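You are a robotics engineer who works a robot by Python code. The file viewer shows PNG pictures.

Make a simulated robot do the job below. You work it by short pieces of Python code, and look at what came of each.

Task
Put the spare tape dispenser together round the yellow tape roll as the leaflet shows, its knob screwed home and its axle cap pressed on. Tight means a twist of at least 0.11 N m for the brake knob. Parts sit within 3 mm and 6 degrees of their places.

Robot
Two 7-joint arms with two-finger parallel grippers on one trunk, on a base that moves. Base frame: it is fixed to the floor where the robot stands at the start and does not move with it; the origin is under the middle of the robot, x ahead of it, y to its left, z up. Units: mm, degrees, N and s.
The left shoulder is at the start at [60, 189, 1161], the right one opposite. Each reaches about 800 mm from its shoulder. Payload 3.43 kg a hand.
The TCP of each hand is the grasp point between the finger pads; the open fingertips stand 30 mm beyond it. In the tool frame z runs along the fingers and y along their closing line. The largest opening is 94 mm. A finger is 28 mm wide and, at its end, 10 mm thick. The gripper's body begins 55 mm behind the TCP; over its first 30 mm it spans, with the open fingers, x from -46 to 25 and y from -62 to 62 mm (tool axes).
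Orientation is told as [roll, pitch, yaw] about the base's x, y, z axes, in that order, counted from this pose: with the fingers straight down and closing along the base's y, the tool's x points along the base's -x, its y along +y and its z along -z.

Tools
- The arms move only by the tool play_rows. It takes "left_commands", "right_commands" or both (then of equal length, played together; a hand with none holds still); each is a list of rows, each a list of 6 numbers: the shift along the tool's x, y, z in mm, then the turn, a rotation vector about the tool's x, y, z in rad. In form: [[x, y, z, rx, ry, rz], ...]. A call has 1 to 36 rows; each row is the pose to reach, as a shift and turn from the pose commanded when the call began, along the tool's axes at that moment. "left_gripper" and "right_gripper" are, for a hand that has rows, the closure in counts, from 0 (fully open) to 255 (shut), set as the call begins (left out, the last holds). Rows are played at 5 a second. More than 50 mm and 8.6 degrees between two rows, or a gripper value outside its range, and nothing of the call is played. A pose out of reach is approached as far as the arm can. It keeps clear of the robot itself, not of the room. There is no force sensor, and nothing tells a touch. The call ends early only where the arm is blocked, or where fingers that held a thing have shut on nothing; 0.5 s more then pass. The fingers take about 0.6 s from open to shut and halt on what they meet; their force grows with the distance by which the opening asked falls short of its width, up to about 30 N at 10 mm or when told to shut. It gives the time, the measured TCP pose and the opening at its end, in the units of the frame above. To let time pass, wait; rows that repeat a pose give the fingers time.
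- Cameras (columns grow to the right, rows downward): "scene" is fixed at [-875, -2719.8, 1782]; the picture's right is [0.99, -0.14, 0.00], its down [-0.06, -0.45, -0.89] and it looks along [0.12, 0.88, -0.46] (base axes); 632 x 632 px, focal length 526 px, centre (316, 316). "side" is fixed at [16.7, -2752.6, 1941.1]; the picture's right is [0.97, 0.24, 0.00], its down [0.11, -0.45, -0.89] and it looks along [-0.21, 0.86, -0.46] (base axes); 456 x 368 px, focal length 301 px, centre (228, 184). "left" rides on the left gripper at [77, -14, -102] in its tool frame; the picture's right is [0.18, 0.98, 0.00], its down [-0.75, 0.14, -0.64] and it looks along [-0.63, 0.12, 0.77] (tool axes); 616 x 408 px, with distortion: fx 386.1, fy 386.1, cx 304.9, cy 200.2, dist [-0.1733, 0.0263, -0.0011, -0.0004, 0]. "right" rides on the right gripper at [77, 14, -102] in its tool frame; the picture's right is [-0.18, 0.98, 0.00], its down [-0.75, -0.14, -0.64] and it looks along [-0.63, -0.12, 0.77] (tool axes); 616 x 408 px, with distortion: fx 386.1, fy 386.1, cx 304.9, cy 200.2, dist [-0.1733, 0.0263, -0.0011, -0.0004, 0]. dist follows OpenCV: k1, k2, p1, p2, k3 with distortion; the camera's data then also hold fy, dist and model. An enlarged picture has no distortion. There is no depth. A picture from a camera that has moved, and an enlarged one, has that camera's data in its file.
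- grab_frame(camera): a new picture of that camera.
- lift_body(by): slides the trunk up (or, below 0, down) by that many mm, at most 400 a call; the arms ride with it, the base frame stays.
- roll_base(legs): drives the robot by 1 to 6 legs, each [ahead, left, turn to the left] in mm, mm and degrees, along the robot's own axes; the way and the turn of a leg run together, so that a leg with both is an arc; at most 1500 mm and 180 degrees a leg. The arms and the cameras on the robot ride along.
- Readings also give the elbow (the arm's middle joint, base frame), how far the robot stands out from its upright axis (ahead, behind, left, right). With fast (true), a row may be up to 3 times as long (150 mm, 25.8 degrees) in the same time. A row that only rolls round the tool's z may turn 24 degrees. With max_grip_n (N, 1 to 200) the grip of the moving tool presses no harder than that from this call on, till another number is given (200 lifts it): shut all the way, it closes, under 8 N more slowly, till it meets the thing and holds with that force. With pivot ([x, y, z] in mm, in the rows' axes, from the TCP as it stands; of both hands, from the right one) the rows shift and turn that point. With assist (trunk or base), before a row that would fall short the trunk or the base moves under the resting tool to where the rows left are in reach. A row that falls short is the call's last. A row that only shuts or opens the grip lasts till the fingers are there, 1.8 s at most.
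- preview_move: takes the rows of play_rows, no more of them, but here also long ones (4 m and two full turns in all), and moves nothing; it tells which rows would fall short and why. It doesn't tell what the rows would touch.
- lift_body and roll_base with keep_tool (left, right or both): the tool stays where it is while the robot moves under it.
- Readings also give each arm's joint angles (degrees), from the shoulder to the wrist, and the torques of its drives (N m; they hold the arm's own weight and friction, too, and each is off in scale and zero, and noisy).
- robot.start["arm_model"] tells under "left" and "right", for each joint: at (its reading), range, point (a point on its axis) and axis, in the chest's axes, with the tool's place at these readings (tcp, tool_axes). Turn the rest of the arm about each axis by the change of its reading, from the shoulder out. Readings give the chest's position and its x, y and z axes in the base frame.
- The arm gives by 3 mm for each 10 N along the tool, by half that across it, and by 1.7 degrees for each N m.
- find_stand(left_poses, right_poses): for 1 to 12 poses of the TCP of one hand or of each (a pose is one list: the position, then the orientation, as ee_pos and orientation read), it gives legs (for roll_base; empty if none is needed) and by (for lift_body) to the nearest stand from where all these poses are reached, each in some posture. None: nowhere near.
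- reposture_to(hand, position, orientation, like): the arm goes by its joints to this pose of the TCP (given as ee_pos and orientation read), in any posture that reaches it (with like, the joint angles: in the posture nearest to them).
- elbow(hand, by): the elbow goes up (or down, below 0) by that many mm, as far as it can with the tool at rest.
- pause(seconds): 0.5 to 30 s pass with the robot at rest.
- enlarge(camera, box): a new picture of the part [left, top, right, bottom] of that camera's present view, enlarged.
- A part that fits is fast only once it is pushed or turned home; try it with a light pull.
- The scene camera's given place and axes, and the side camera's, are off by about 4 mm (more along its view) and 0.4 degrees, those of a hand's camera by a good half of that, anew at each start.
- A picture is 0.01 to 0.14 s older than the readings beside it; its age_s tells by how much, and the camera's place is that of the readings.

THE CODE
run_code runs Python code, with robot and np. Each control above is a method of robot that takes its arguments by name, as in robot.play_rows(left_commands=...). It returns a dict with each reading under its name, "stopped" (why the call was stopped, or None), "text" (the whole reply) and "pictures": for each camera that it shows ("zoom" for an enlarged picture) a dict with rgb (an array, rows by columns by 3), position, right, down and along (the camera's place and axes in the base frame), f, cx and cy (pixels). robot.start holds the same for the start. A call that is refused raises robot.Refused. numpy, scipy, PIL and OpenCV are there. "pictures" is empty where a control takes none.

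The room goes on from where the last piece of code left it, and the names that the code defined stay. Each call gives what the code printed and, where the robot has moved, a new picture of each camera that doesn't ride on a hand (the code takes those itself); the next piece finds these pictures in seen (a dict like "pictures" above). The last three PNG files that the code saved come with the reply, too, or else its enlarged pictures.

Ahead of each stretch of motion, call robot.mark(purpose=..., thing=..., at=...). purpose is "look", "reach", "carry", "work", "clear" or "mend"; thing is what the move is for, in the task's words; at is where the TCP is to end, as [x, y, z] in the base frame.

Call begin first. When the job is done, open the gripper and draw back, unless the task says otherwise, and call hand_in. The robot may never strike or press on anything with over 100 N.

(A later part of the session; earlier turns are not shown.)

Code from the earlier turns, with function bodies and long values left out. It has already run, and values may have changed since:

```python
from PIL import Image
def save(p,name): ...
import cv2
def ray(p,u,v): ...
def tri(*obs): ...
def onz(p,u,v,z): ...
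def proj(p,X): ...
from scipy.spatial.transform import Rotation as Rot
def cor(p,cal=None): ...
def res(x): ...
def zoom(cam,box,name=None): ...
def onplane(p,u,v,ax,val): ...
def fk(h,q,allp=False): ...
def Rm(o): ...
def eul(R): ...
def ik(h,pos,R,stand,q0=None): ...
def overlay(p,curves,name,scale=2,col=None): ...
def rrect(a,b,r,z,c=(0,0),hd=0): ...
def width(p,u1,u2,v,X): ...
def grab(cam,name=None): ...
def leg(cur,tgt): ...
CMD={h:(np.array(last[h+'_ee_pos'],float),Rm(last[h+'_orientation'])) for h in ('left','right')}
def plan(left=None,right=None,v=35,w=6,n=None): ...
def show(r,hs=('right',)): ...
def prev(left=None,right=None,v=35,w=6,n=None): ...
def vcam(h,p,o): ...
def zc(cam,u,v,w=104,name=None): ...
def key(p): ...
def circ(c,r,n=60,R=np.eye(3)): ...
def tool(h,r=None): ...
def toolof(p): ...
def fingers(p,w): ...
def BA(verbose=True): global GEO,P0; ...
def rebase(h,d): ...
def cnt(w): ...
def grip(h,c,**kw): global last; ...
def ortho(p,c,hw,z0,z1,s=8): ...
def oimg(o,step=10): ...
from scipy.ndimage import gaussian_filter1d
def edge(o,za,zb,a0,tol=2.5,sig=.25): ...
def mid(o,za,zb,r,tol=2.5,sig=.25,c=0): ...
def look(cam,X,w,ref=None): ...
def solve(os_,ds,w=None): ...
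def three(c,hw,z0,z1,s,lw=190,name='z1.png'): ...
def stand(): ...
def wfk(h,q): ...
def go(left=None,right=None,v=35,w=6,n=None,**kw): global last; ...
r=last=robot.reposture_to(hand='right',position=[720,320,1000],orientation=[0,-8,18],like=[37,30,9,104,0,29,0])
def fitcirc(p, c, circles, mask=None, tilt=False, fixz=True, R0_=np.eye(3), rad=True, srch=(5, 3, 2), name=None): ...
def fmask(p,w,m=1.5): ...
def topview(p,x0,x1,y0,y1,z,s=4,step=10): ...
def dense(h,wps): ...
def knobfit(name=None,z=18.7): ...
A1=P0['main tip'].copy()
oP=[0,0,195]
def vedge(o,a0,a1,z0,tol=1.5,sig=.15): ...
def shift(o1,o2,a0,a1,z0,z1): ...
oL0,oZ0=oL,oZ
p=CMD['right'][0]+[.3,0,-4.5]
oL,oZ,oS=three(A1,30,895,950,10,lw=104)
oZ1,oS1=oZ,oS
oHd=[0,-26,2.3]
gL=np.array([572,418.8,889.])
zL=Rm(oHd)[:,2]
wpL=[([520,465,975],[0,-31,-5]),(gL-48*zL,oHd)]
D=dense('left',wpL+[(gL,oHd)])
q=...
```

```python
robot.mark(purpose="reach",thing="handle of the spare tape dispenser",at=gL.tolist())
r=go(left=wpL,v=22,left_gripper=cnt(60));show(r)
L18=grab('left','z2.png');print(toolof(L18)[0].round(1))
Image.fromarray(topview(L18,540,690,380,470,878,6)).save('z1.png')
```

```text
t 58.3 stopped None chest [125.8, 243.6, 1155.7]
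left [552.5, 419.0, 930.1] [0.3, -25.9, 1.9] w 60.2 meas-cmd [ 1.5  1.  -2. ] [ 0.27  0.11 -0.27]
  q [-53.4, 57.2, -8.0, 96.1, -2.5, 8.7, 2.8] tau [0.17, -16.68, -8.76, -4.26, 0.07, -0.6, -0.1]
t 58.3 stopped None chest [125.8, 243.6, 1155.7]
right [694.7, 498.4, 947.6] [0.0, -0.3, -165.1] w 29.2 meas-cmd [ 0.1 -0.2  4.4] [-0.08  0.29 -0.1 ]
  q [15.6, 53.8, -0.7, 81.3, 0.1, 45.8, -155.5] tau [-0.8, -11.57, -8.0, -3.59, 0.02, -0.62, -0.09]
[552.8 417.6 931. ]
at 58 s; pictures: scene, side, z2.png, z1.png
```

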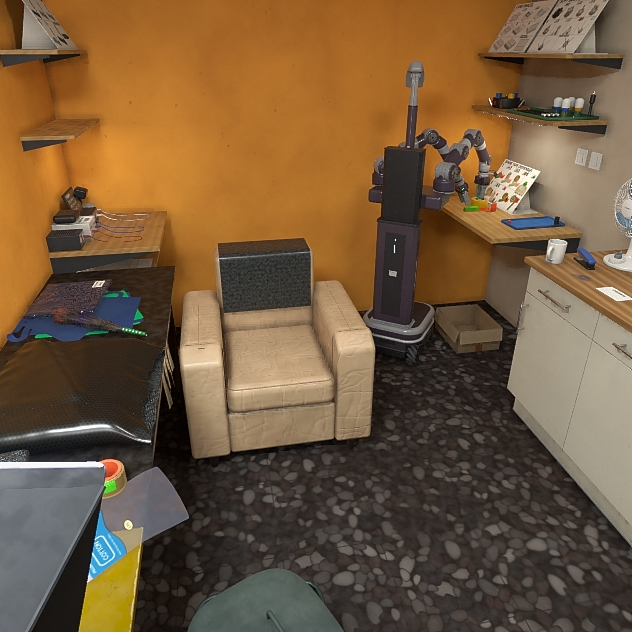

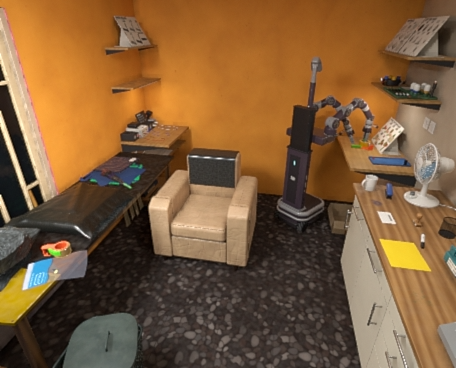

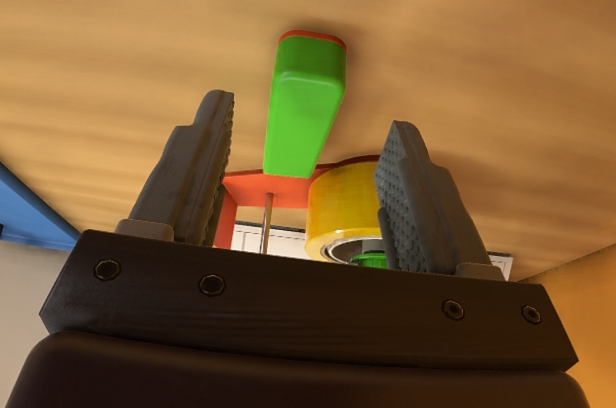

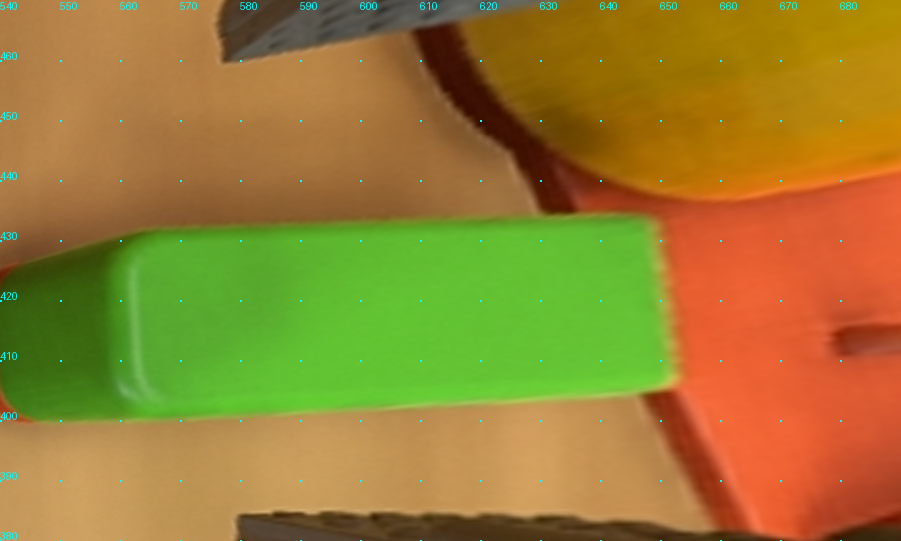

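```python
gL=np.array([572,417.6,890.5]);oHd=[-.2,-26,2.5]
robot.mark(purpose="reach",thing="handle of the spare tape dispenser",at=gL.tolist())
r=go(left=[(gL,oHd)],v=14)
L19=grab('left');print(toolof(L19)[0].round(1))
r=grip('left',255,max_grip_n=25);show(r)
L20=grab('left')
Image.fromarray(np.hstack([L19['rgb'],L20['rgb']])).save('z1.png')
Z20=zc('scene',470,185,80,'z2.png');S20=zc('side',360,132,60,'z3.png')
K4,kT=knobfit()
```

```text
t 59.8 stopped None chest [125.8, 243.6, 1155.7]
left [575.7, 418.0, 889.4] [0.3, -25.9, 1.9] w 60.2 meas-cmd [ 3.7  0.4 -1.1] [ 0.45  0.12 -0.38]
  q [-53.5, 65.3, -7.6, 87.6, -2.7, 8.9, 3.0] tau [0.48, -17.17, -9.11, -4.47, 0.08, -0.58, -0.11]
[572.6 417.2 892.1]
t 60.8 stopped None chest [125.7, 243.6, 1155.7]
left [573.9, 418.4, 890.4] [0.1, -26.0, 2.3] w 32.7 meas-cmd [ 1.9  0.8 -0.1] [ 0.27  0.01 -0.07]
  q [-53.5, 65.1, -7.5, 87.8, -3.3, 8.5, 4.0] tau [0.5, -17.09, -10.2, -5.8, -0.03, -0.86, -0.03]
t 60.8 stopped None chest [125.7, 243.6, 1155.7]
right [694.8, 498.6, 947.6] [0.0, -0.2, -165.1] w 29.2 meas-cmd [0.2 0.  4.4] [-0.05  0.19 -0.1 ]
  q [15.5, 53.8, -0.7, 81.3, 0.1, 45.8, -155.5] tau [-0.93, -11.34, -7.82, -3.46, 0.03, -0.34, -0.1]
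centre [694.9  498.88 928.4 ] tilt [ 0. -0.] radii [np.float64(14.32), np.float64(19.98)] n [38, 27] med 0.39
knob in tool [ 0.21  0.04 18.7 ] tool [694.7 498.8 947.1]
at 61 s; pictures: scene, side, z1.png, z2.png, z3.png
```

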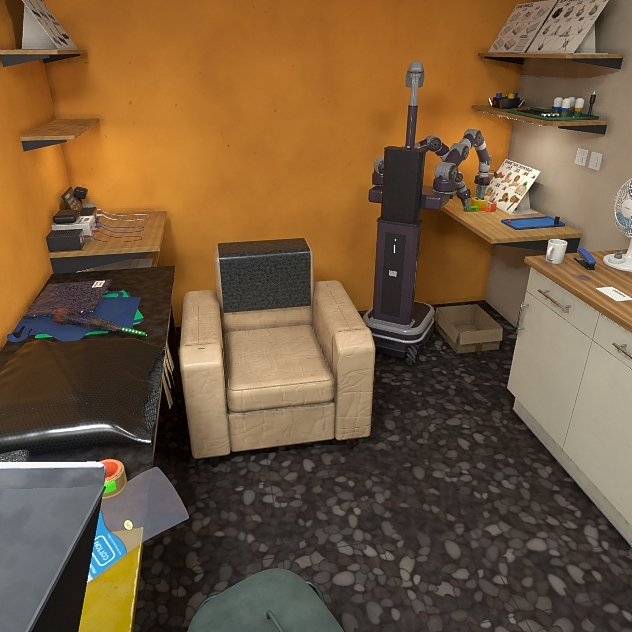

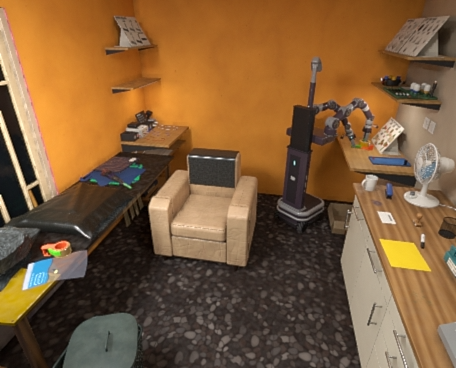

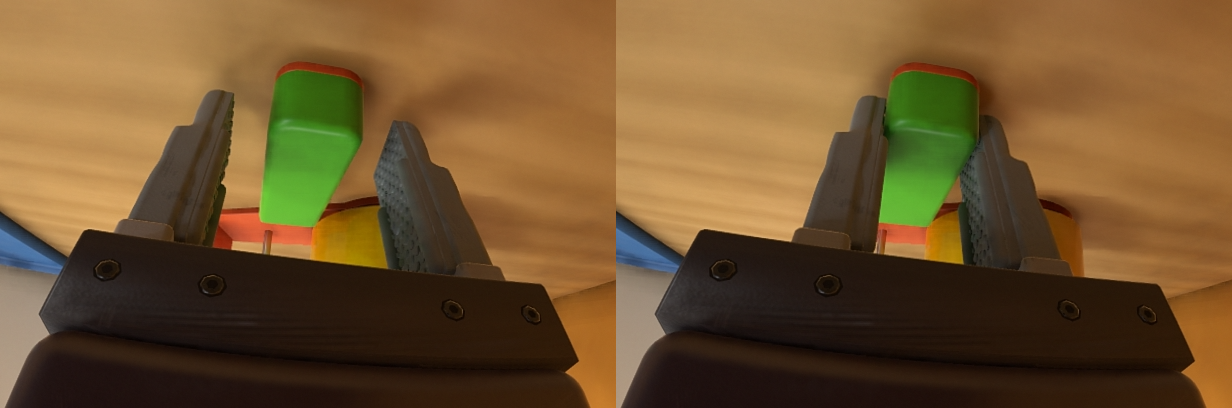

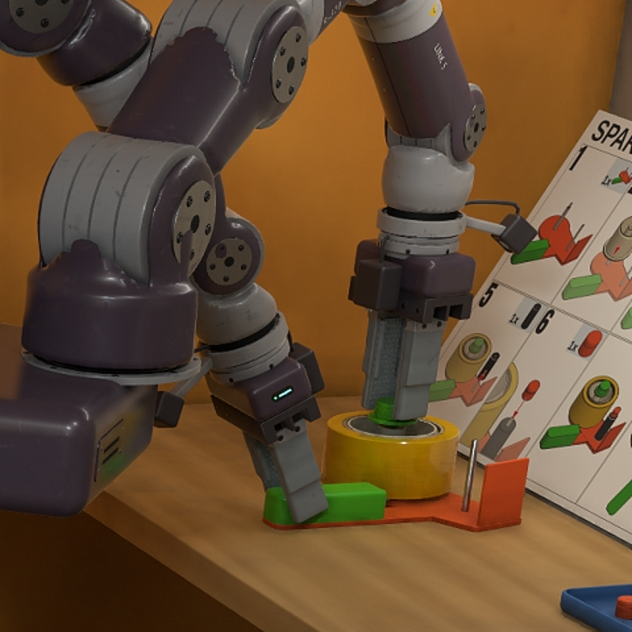

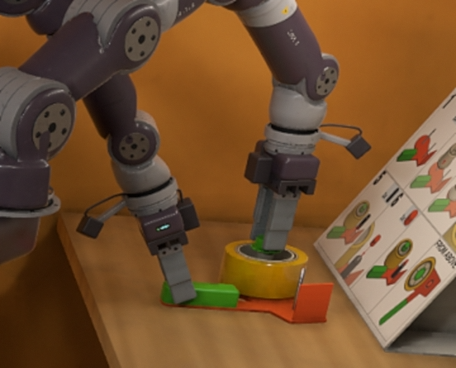

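```python
def twist(deg,step=15,dz=0,**kw):
    global last
    n=int(np.ceil(abs(deg)/step));p,R=CMD['right']
    rows=[[0,0,dz*(i+1)/n,0,0,float(np.radians(deg*(i+1)/n))] for i in range(n)]
    t=robot.preview_move(right_commands=rows)['text']
    if 'every row is in reach' not in t: raise RuntimeError(t)
    r=last=robot.play_rows(right_commands=rows,**kw)
    CMD['right']=(p+dz*R[:,2],R@Rot.from_rotvec([0,0,np.radians(deg)]).as_matrix());show(r,['right','left'])
    if r['stopped'] or 'out of reach' in r['text']: print(r['text']); raise RuntimeError('stopped')
    return r
def two(c,hw,z0,z1,s):
    X=np.array([c[0],c[1],(z0+z1)/2]);return [ortho(p,c,hw,z0,z1,s) for p in (look('scene',X,40),look('side',X,30))]
robot.mark(purpose="work",thing="brake knob",at=[694.6,498.6,944])
r=twist(180)
K5,kT=knobfit()
oZ2,oS2=two(A1,30,895,950,10)
print('scene',shift(oZ1,oZ2,-20,-3,908,930),'side',shift(oS1,oS2,-22,-8,908,930))
Image.fromarray(np.hstack([oimg(oZ1),oimg(oZ2)])).save('z1.png')
Image.fromarray(np.hstack([K4['rgb'],K5['rgb']])).save('z2.png')
```

```text
t 63.6 stopped None chest [126.1, 243.9, 1155.1]
right [695.5, 499.3, 946.6] [-0.2, -0.3, 15.3] w 29.2 meas-cmd [0.9 0.7 3.4] [-0.11 -0.34  0.3 ]
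  q [15.3, 51.7, 3.0, 79.8, -0.6, 45.1, 24.9] tau [-1.96, -11.3, -6.75, -1.79, 0.55, 0.48, -0.05]
left [573.2, 419.1, 890.0] [0.1, -26.0, 2.5] w 32.6 meas-cmd [ 1.2  1.5 -0.5] [0.27 0.01 0.13]
  q [-53.5, 65.1, -7.5, 87.8, -3.2, 8.6, 3.9] tau [0.2, -17.59, -10.34, -5.56, -0.2, -0.67, 0.05]
centre [694.05 499.95 928.61] tilt [-0.  0.] radii [np.float64(14.34), np.float64(19.81)] n [38, 27] med 0.43
knob in tool [ 0.35 -0.02 18.7 ] tool [694.3 500.1 947.3]
scene (0.5, -0.3, 0.97) side (0.5, -0.3, 0.98)
at 64 s; pictures: scene, side, z1.png, z2.png
```

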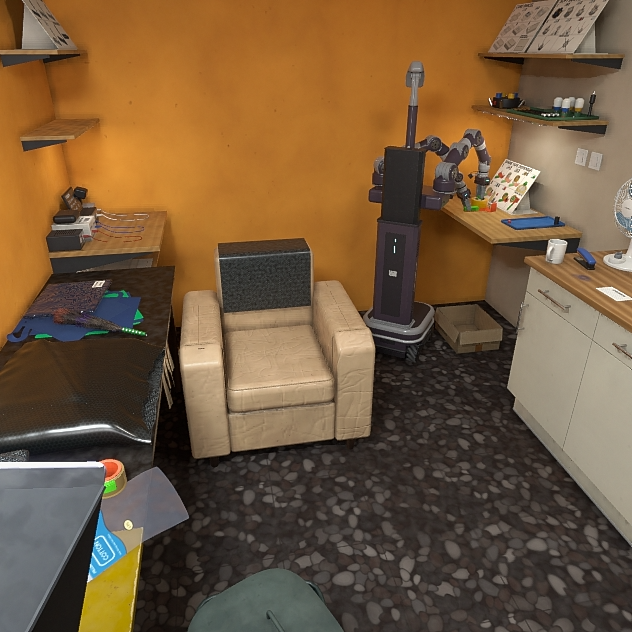

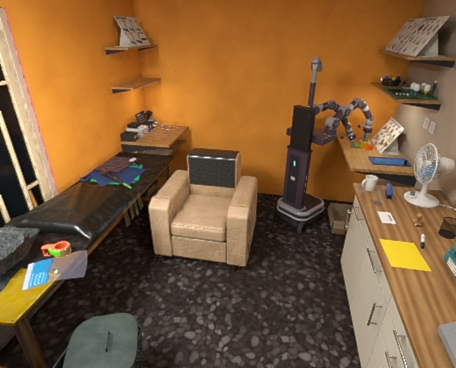

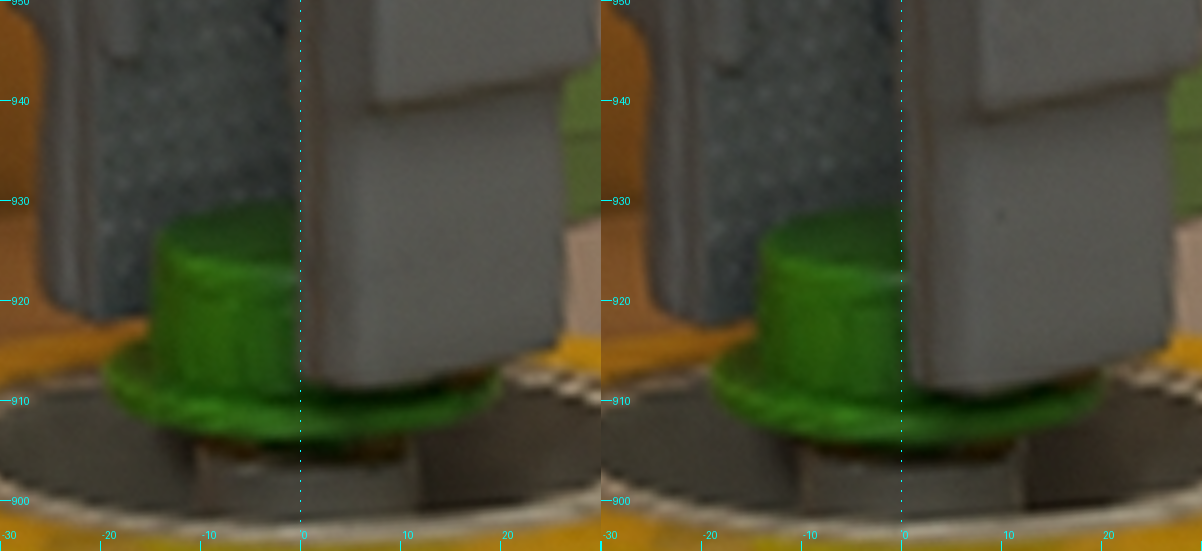

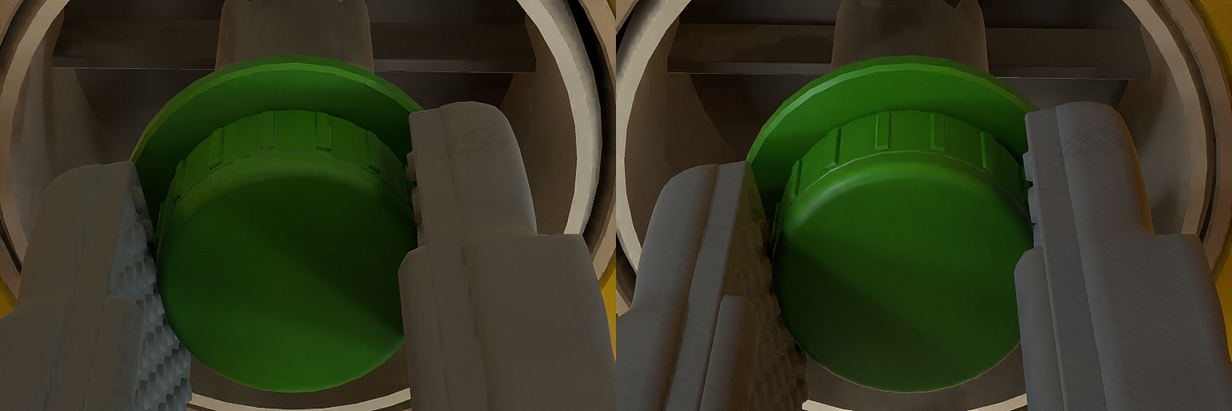

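```python
r=twist(140)
K6,kT=knobfit()
oZ3,oS3=two(A1,30,895,950,10)
print('scene',shift(oZ1,oZ3,-20,20,905,911),'side',shift(oS1,oS3,-21,19,904,910))
Image.fromarray(np.hstack([oimg(oZ1),oimg(oZ3),oimg(oS3)])).save('z1.png')
Image.fromarray(np.hstack([K4['rgb'],K6['rgb']])).save('z2.png')
```

```text
t 66.1 stopped None chest [125.9, 244.1, 1155.1]
right [695.4, 499.1, 946.2] [-0.1, 0.2, -124.8] w 29.2 meas-cmd [0.8 0.5 3. ] [ 0.22 -0.03  0.2 ]
  q [15.6, 50.7, 5.3, 78.2, 0.1, 45.5, 164.3] tau [-1.07, -11.41, -7.02, -2.08, 0.1, 0.14, -0.04]
left [573.4, 419.1, 890.0] [0.0, -26.0, 2.5] w 32.6 meas-cmd [ 1.4  1.5 -0.5] [0.18 0.01 0.09]
  q [-53.5, 65.2, -7.6, 87.7, -3.0, 8.7, 3.7] tau [-0.01, -17.58, -10.08, -5.22, -0.11, -0.37, 0.02]
centre [695.15 499.54 927.34] tilt [-0.  0.] radii [np.float64(14.87), np.float64(20.12)] n [39, 27] med 0.35
knob in tool [ 0.73  0.09 18.7 ] tool [694.6 498.9 946. ]
scene (0.9, -0.3, 0.63) side (5.8, 0.1, 0.58)
at 66 s; pictures: scene, side, z1.png, z2.png
```

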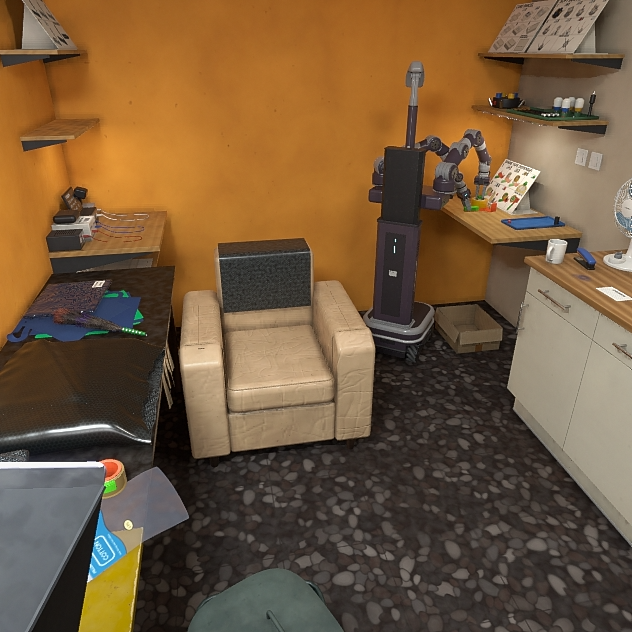

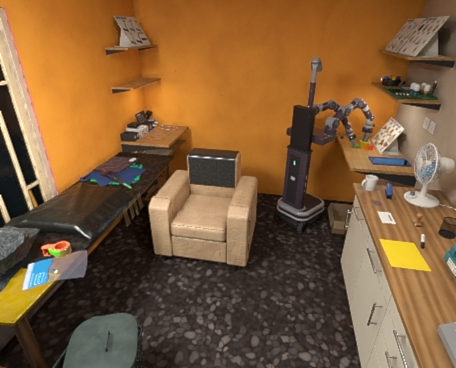

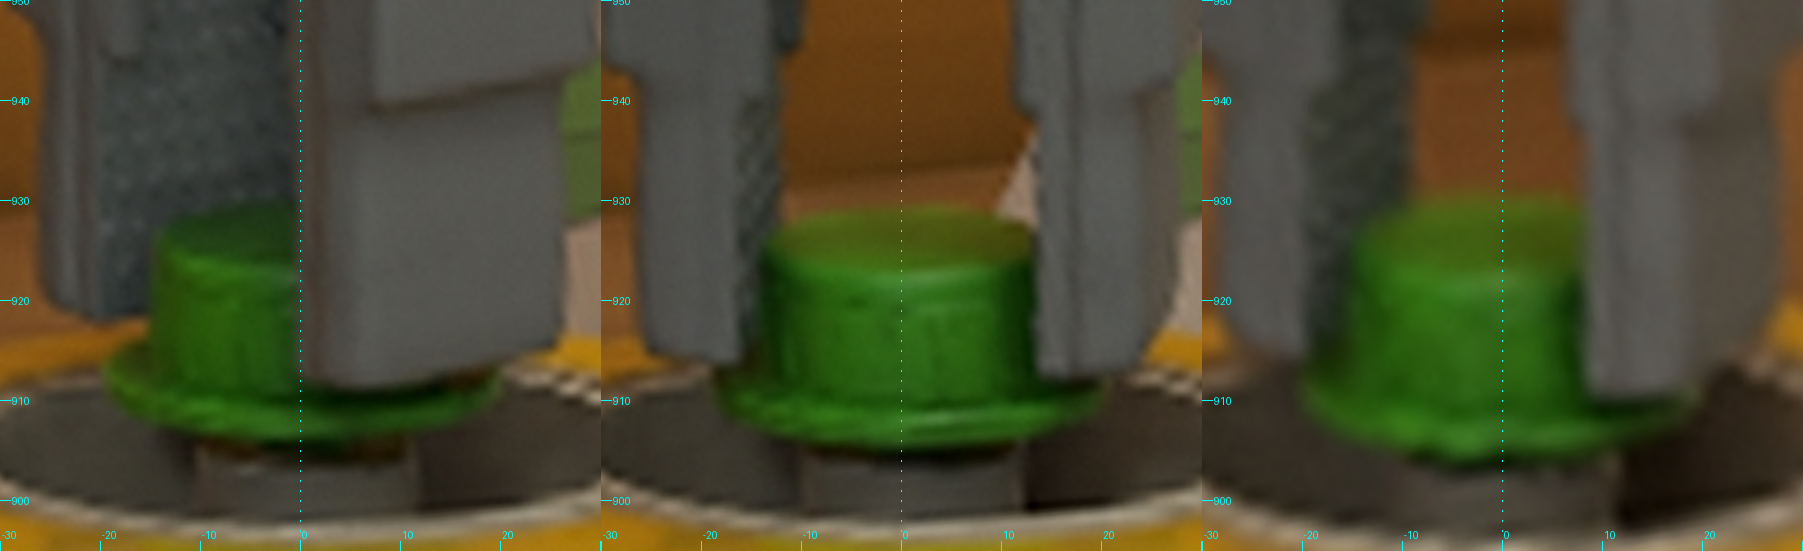

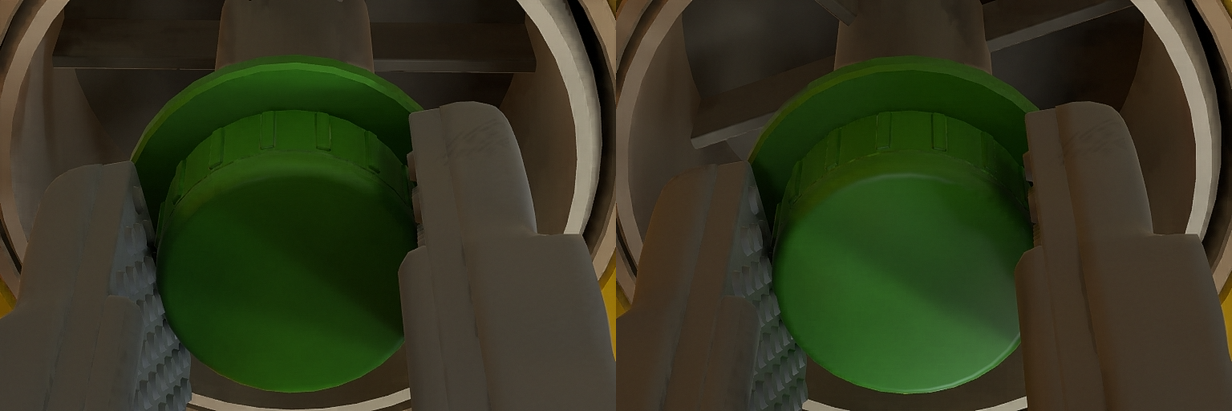

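```python
def stroke(up,dz=.9,deg=320,back=320,f=11):
    global last
    p,R=CMD['right'];n=int(np.ceil(back/23))
    rows=[[0,0,-up,0,0,0]]*2+[[0,0,-up,0,0,float(np.radians(-back*(i+1)/n))] for i in range(n)]
    assert 'every row is in reach' in robot.preview_move(right_commands=rows)['text']
    r=last=robot.play_rows(right_commands=rows,right_gripper=cnt(43))
    CMD['right']=(p-up*R[:,2],R@Rot.from_rotvec([0,0,np.radians(-back)]).as_matrix());show(r)
    assert not r['stopped'] and 'out of reach' not in r['text']
    Ka=zc('right',307,133,170);oa=two(A1,30,895,950,10)[0]
    return Ka,oa
Ka,oa=stroke(2.4)
Image.fromarray(np.hstack([oimg(oZ3),oimg(oa)])).save('z1.png')
Image.fromarray(np.hstack([K4['rgb'],Ka['rgb']])).save('z2.png')
K7,kT=knobfit()
```

```text
t 69.7 stopped None chest [126.6, 244.3, 1155.0]
right [694.2, 498.2, 945.6] [0.2, -0.1, -164.8] w 43.2 meas-cmd [-0.4 -0.4 -0. ] [-0.22  0.04  0.2 ]
  q [15.4, 48.6, 9.7, 75.6, -0.3, 46.2, -155.3] tau [-1.02, -15.17, -10.16, -4.17, -0.1, -0.1, -0.05]
centre [693.52 497.78 926.5 ] tilt [0. 0.] radii [np.float64(14.49), np.float64(20.01)] n [40, 22] med 0.27
knob in tool [ 0.5  -0.11 18.7 ] tool [693.1 497.6 945.2]
at 70 s; pictures: scene, side, z1.png, z2.png
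```

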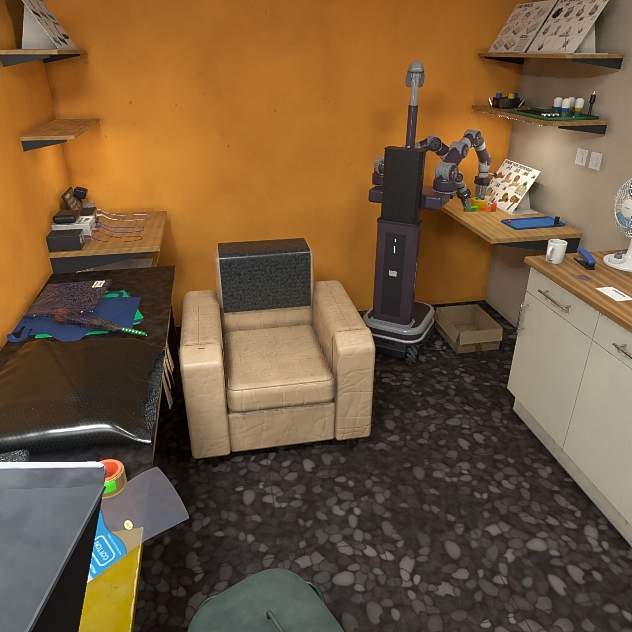

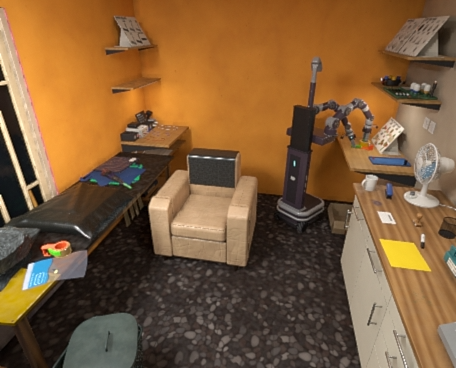

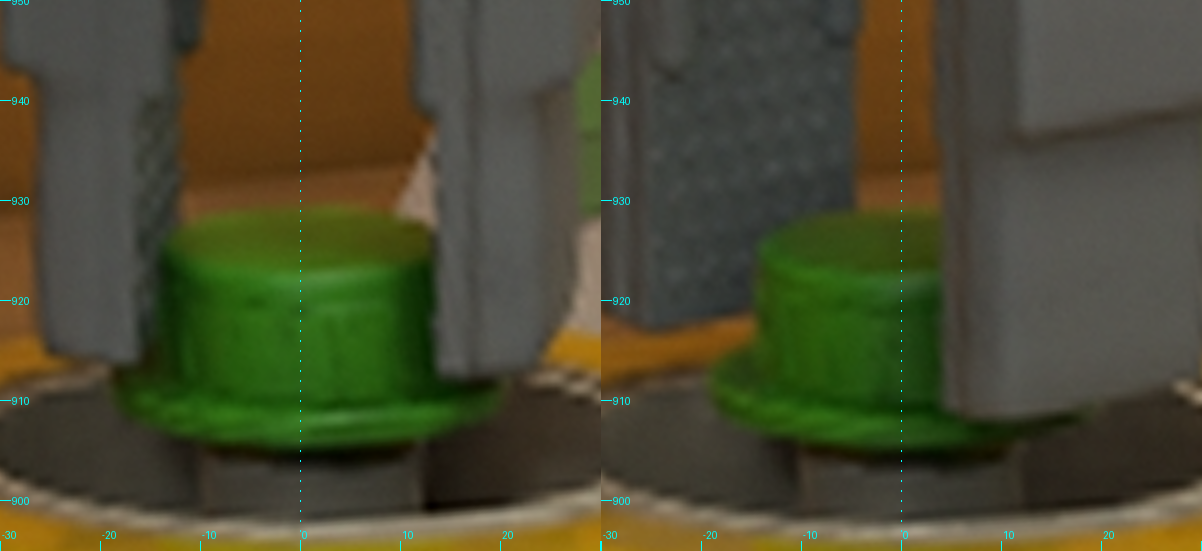

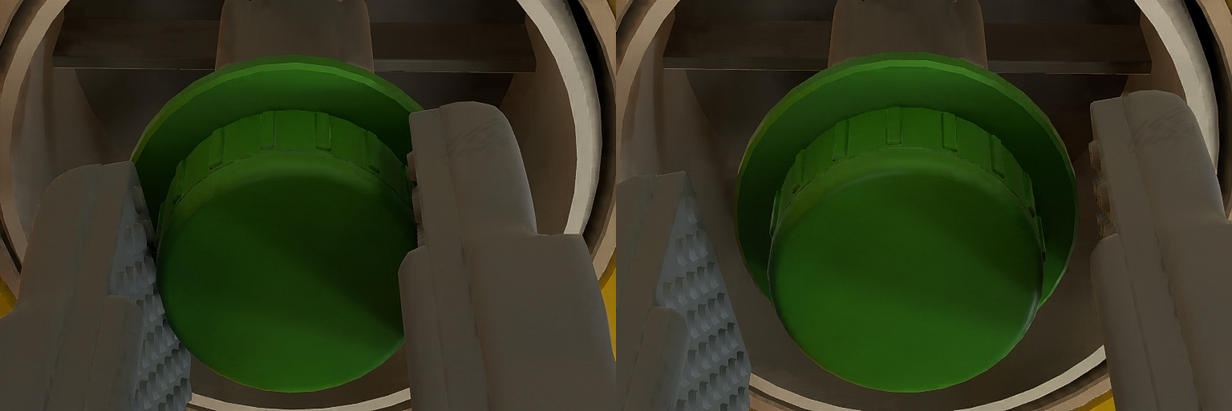

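```python
r=grip('right',255,max_grip_n=11)
Ka=zc('right',307,133,170)
r=twist(180,dz=.8)
Kb=zc('right',307,133,170);ob=two(A1,30,895,950,10)[0];ims=[Ka['rgb'],Kb['rgb']];oo=[oimg(oZ1),oimg(ob)]
print('scene',shift(oZ1,ob,-20,-3,908,930))
if r['right_joint torques'][6]<0.03:
    r=twist(140,dz=.4)
    Kc=zc('right',307,133,170);oc=two(A1,30,895,950,10)[0];ims.append(Kc['rgb']);oo.append(oimg(oc))
    print('scene',shift(oZ3,oc,-12,12,908,930))
Image.fromarray(np.hstack(oo)).save('z1.png');Image.fromarray(np.hstack(ims)).save('z2.png')
```

```text
t 71.3 stopped None chest [126.4, 244.3, 1155.0]
right [694.3, 498.5, 947.2] [0.0, 0.0, -165.2] w 29.1 meas-cmd [-0.3 -0.1  1.6] [ 0.   0.  -0.2]
  q [15.5, 48.5, 9.7, 75.5, 0.0, 46.2, -155.2] tau [-0.09, -14.72, -10.14, -4.19, -0.12, 0.0, -0.1]
t 74.1 stopped None chest [126.4, 244.1, 1155.0]
right [693.8, 498.7, 945.7] [0.0, -0.2, 14.8] w 29.1 meas-cmd [-0.8  0.1  0.9] [ 0.05 -0.19 -0.2 ]
  q [15.5, 47.7, 11.7, 74.2, -0.1, 46.0, 24.8] tau [-1.37, -12.64, -8.77, -2.78, 0.38, 0.88, -0.09]
left [573.6, 417.7, 890.8] [0.2, -25.7, 2.4] w 32.6 meas-cmd [1.6 0.1 0.3] [0.35 0.32 0.07]
  q [-53.6, 64.9, -7.4, 88.1, -3.7, 8.6, 4.7] tau [1.07, -17.55, -10.18, -5.74, -0.41, -1.47, 0.01]
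scene (-0.7, -1.3, 0.95)
t 76.4 stopped None chest [126.5, 244.3, 1155.0]
right [693.3, 498.2, 945.3] [-0.1, -0.2, -125.0] w 29.0 meas-cmd [-1.3 -0.4  0.9] [-0.11  0.2  -0.  ]
  q [15.5, 50.6, 5.7, 77.8, 0.0, 46.0, 164.5] tau [-1.14, -14.26, -10.48, -4.85, 0.08, -0.32, -0.13]
left [574.5, 417.2, 891.5] [0.0, -25.8, 2.5] w 32.6 meas-cmd [ 2.5 -0.4  1. ] [0.17 0.21 0.09]
  q [-53.5, 63.7, -4.9, 86.5, -3.2, 8.7, 4.1] tau [-0.57, -17.21, -9.52, -4.47, 0.05, -0.62, -0.16]
scene (-0.3, -0.9, 0.98)
at 76 s; pictures: scene, side, z1.png, z2.png
```

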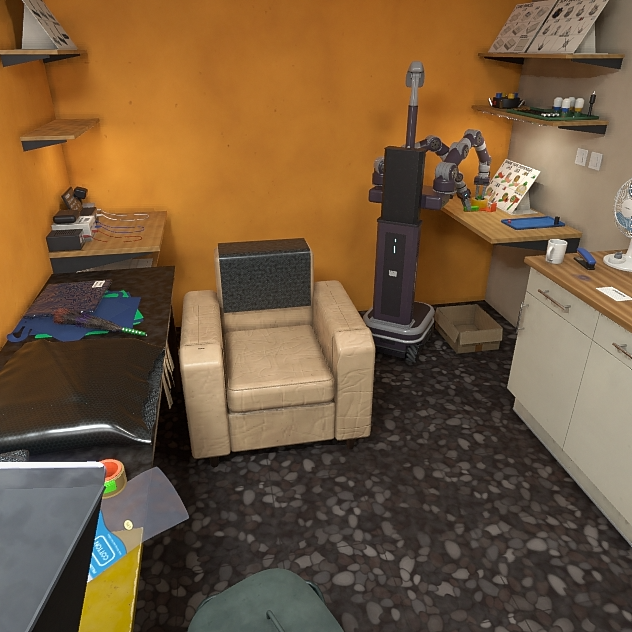

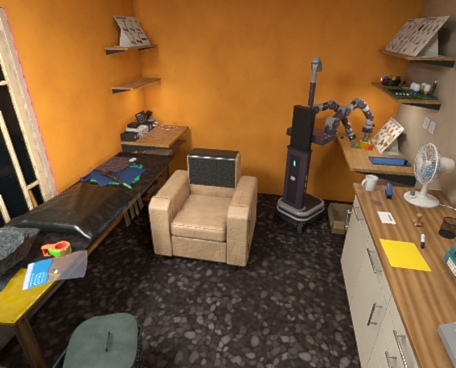

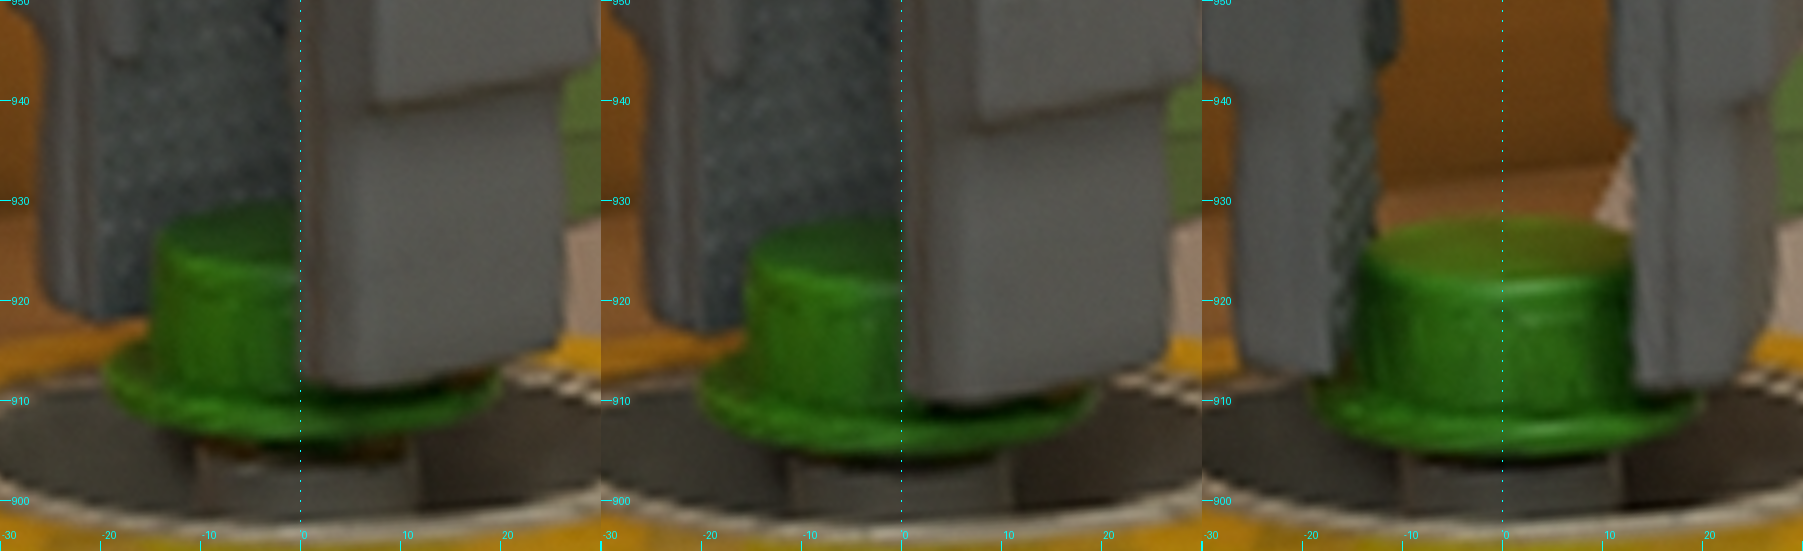

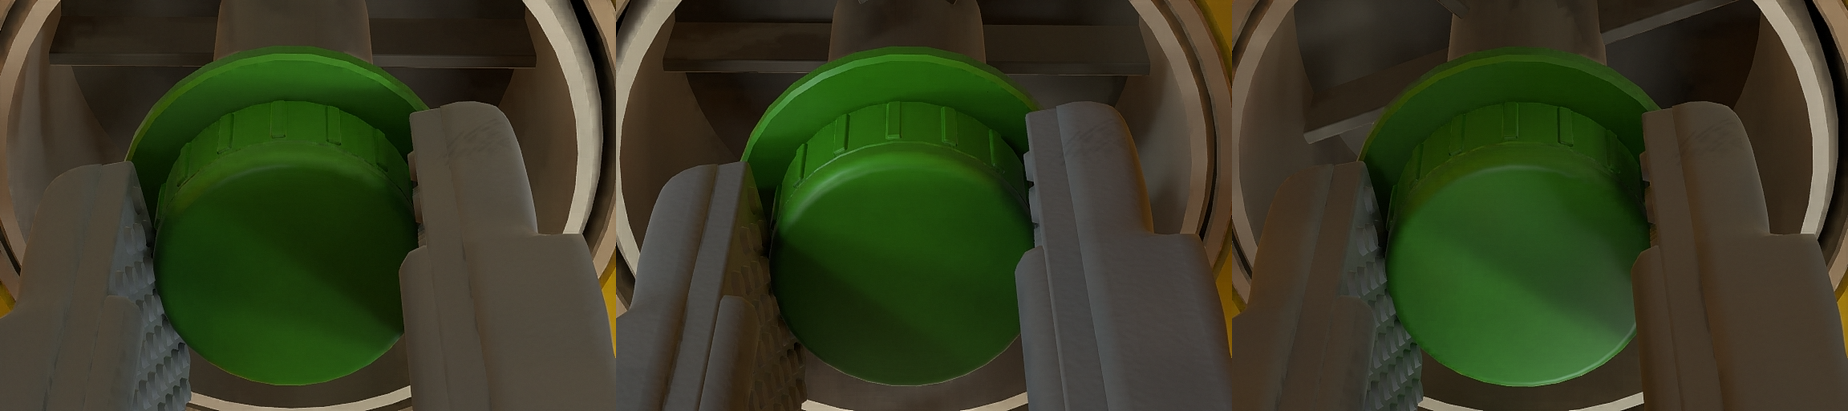

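```python
def windback(d,back=320):
    global last
    p,R=CMD['right'];n=int(np.ceil(back/23));s=[float(x) for x in R.T@np.array(d,float)]
    rows=[s+[0,0,0]]*2+[s+[0,0,float(np.radians(-back*(i+1)/n))] for i in range(n)]
    assert 'every row is in reach' in robot.preview_move(right_commands=rows)['text']
    r=last=robot.play_rows(right_commands=rows,right_gripper=cnt(43))
    CMD['right']=(p+d,R@Rot.from_rotvec([0,0,np.radians(-back)]).as_matrix());show(r)
    assert not r['stopped'] and 'out of reach' not in r['text']
def fullstroke(d,deg=320,dz=.9,f=11):
    windback(d,deg)
    grip('right',255,max_grip_n=f)
    Ka=zc('right',307,133,170)
    r=twist(deg,step=18,dz=dz)
    Kc=zc('right',307,133,170);oc=two(A1,30,895,950,10)[0]
    print('scene',shift(oZ3,oc,-12,12,908,930))
    Image.fromarray(np.hstack([oimg(oZ3),oimg(oc)])).save('z1.png');Image.fromarray(np.hstack([Ka['rgb'],Kc['rgb']])).save('z2.png')
    return Ka,Kc,oc
Ka,Kc,oc=fullstroke([.5,.1,0])
```

```text
t 80.3 stopped None chest [126.5, 244.3, 1155.0]
right [695.6, 499.2, 946.1] [0.1, -0.3, -164.9] w 42.9 meas-cmd [0.5 0.5 1.7] [-0.17  0.26  0.1 ]
  q [15.6, 49.0, 9.8, 74.6, 0.0, 46.8, -155.6] tau [-1.15, -14.17, -10.16, -4.53, -0.02, 0.0, -0.08]
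t 82.0 stopped None chest [126.3, 244.2, 1155.0]
right [695.6, 499.2, 945.7] [0.0, -0.3, -164.9] w 29.0 meas-cmd [0.5 0.5 1.3] [-0.08  0.29  0.1 ]
  q [15.6, 49.1, 9.9, 74.6, 0.1, 46.7, -155.7] tau [-0.99, -13.98, -10.49, -4.7, 0.04, -0.17, -0.09]
t 86.0 stopped None chest [126.5, 244.3, 1155.1]
right [695.9, 498.0, 943.0] [-0.2, 0.0, -125.3] w 29.0 meas-cmd [ 0.8 -0.7 -0.5] [ 0.12  0.16 -0.3 ]
  q [15.6, 50.7, 5.8, 77.8, 0.2, 45.5, 164.5] tau [-1.1, -14.33, -9.25, -3.22, 0.07, 0.43, -0.1]
left [575.3, 418.2, 889.0] [0.0, -25.9, 2.3] w 32.6 meas-cmd [ 3.3  0.6 -1.5] [ 0.18  0.11 -0.11]
  q [-53.6, 61.5, -0.6, 84.3, -3.4, 8.7, 4.1] tau [0.67, -16.89, -9.43, -4.75, 0.06, -1.04, -0.2]
scene (0.0, -2.0, 0.97)
at 86 s; pictures: scene, side, z1.png, z2.png
```

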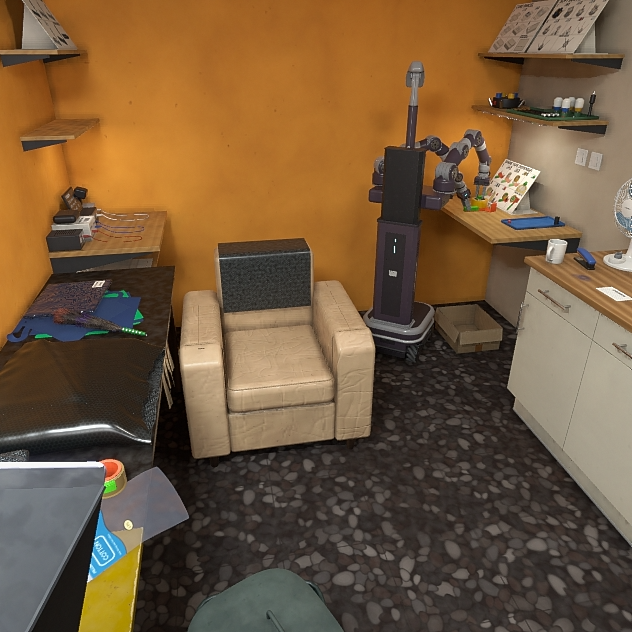

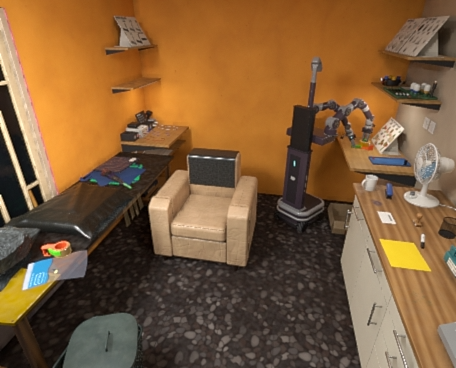

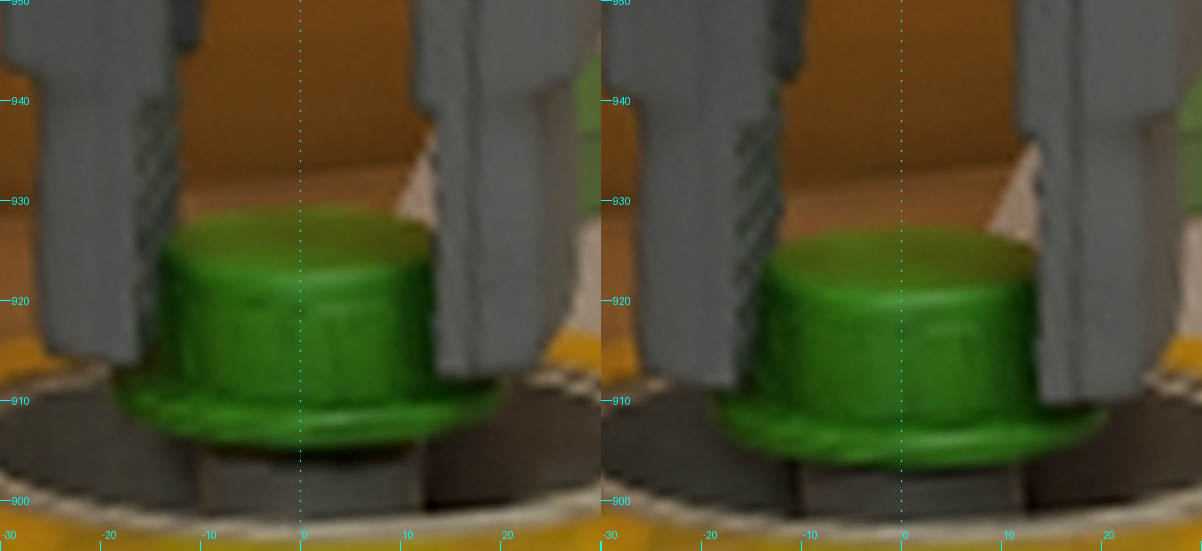

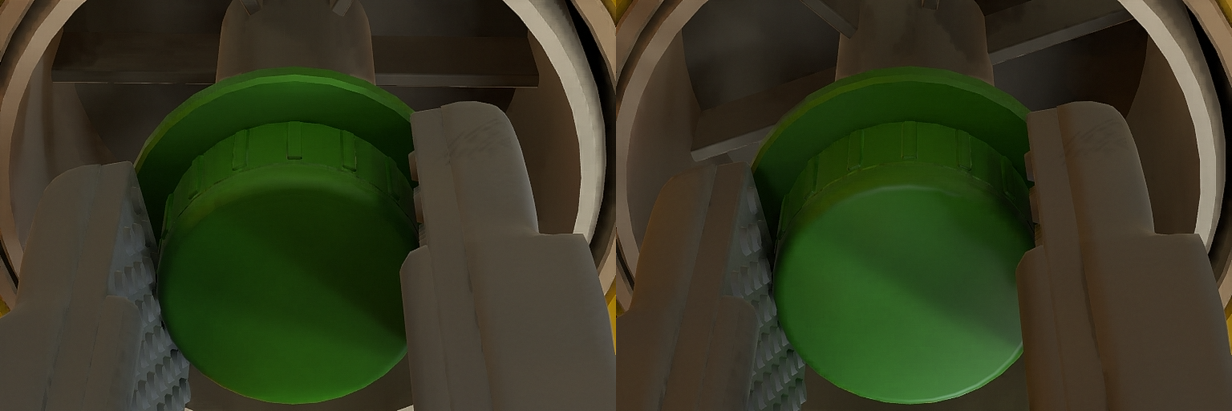

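```python
Ka,Kc,oc=fullstroke([-.4,-.1,0])
```

```text
t 89.9 stopped None chest [126.5, 244.3, 1155.1]
right [694.9, 498.6, 943.5] [0.1, -0.2, -164.9] w 43.1 meas-cmd [ 0.2  0.  -0. ] [-0.15  0.17  0.1 ]
  q [15.4, 48.9, 10.1, 74.9, -0.3, 46.2, -155.4] tau [-0.55, -14.25, -10.35, -4.48, -0.01, 0.0, -0.08]
t 91.7 stopped None chest [126.5, 244.3, 1155.1]
right [695.2, 498.8, 943.9] [0.0, -0.3, -165.1] w 29.1 meas-cmd [0.5 0.2 0.4] [-0.08  0.29 -0.1 ]
  q [15.5, 48.9, 10.1, 74.9, 0.0, 46.3, -155.5] tau [-2.3, -13.94, -10.41, -4.62, 0.34, -0.13, -0.05]
t 96.3 stopped None chest [128.0, 243.9, 1157.2]
right [695.1, 498.6, 943.0] [-0.1, -0.1, -124.8] w 29.0 meas-cmd [0.4 0.  0.4] [-0.02  0.14  0.2 ]
  q [15.5, 49.8, 8.7, 76.1, -0.1, 45.4, 164.4] tau [-1.35, -15.6, -10.95, -4.59, 0.16, 0.11, -0.05]
left [573.8, 418.2, 890.2] [0.1, -26.1, 2.4] w 32.6 meas-cmd [ 1.8  0.6 -0.3] [ 0.27 -0.09  0.03]
  q [-53.6, 60.1, 3.1, 82.0, -3.6, 8.7, 4.4] tau [0.18, -17.23, -9.31, -4.54, -0.19, -0.78, -0.19]
scene (-0.3, -2.7, 0.96)
at 96 s; pictures: scene, side, z1.png, z2.png
```

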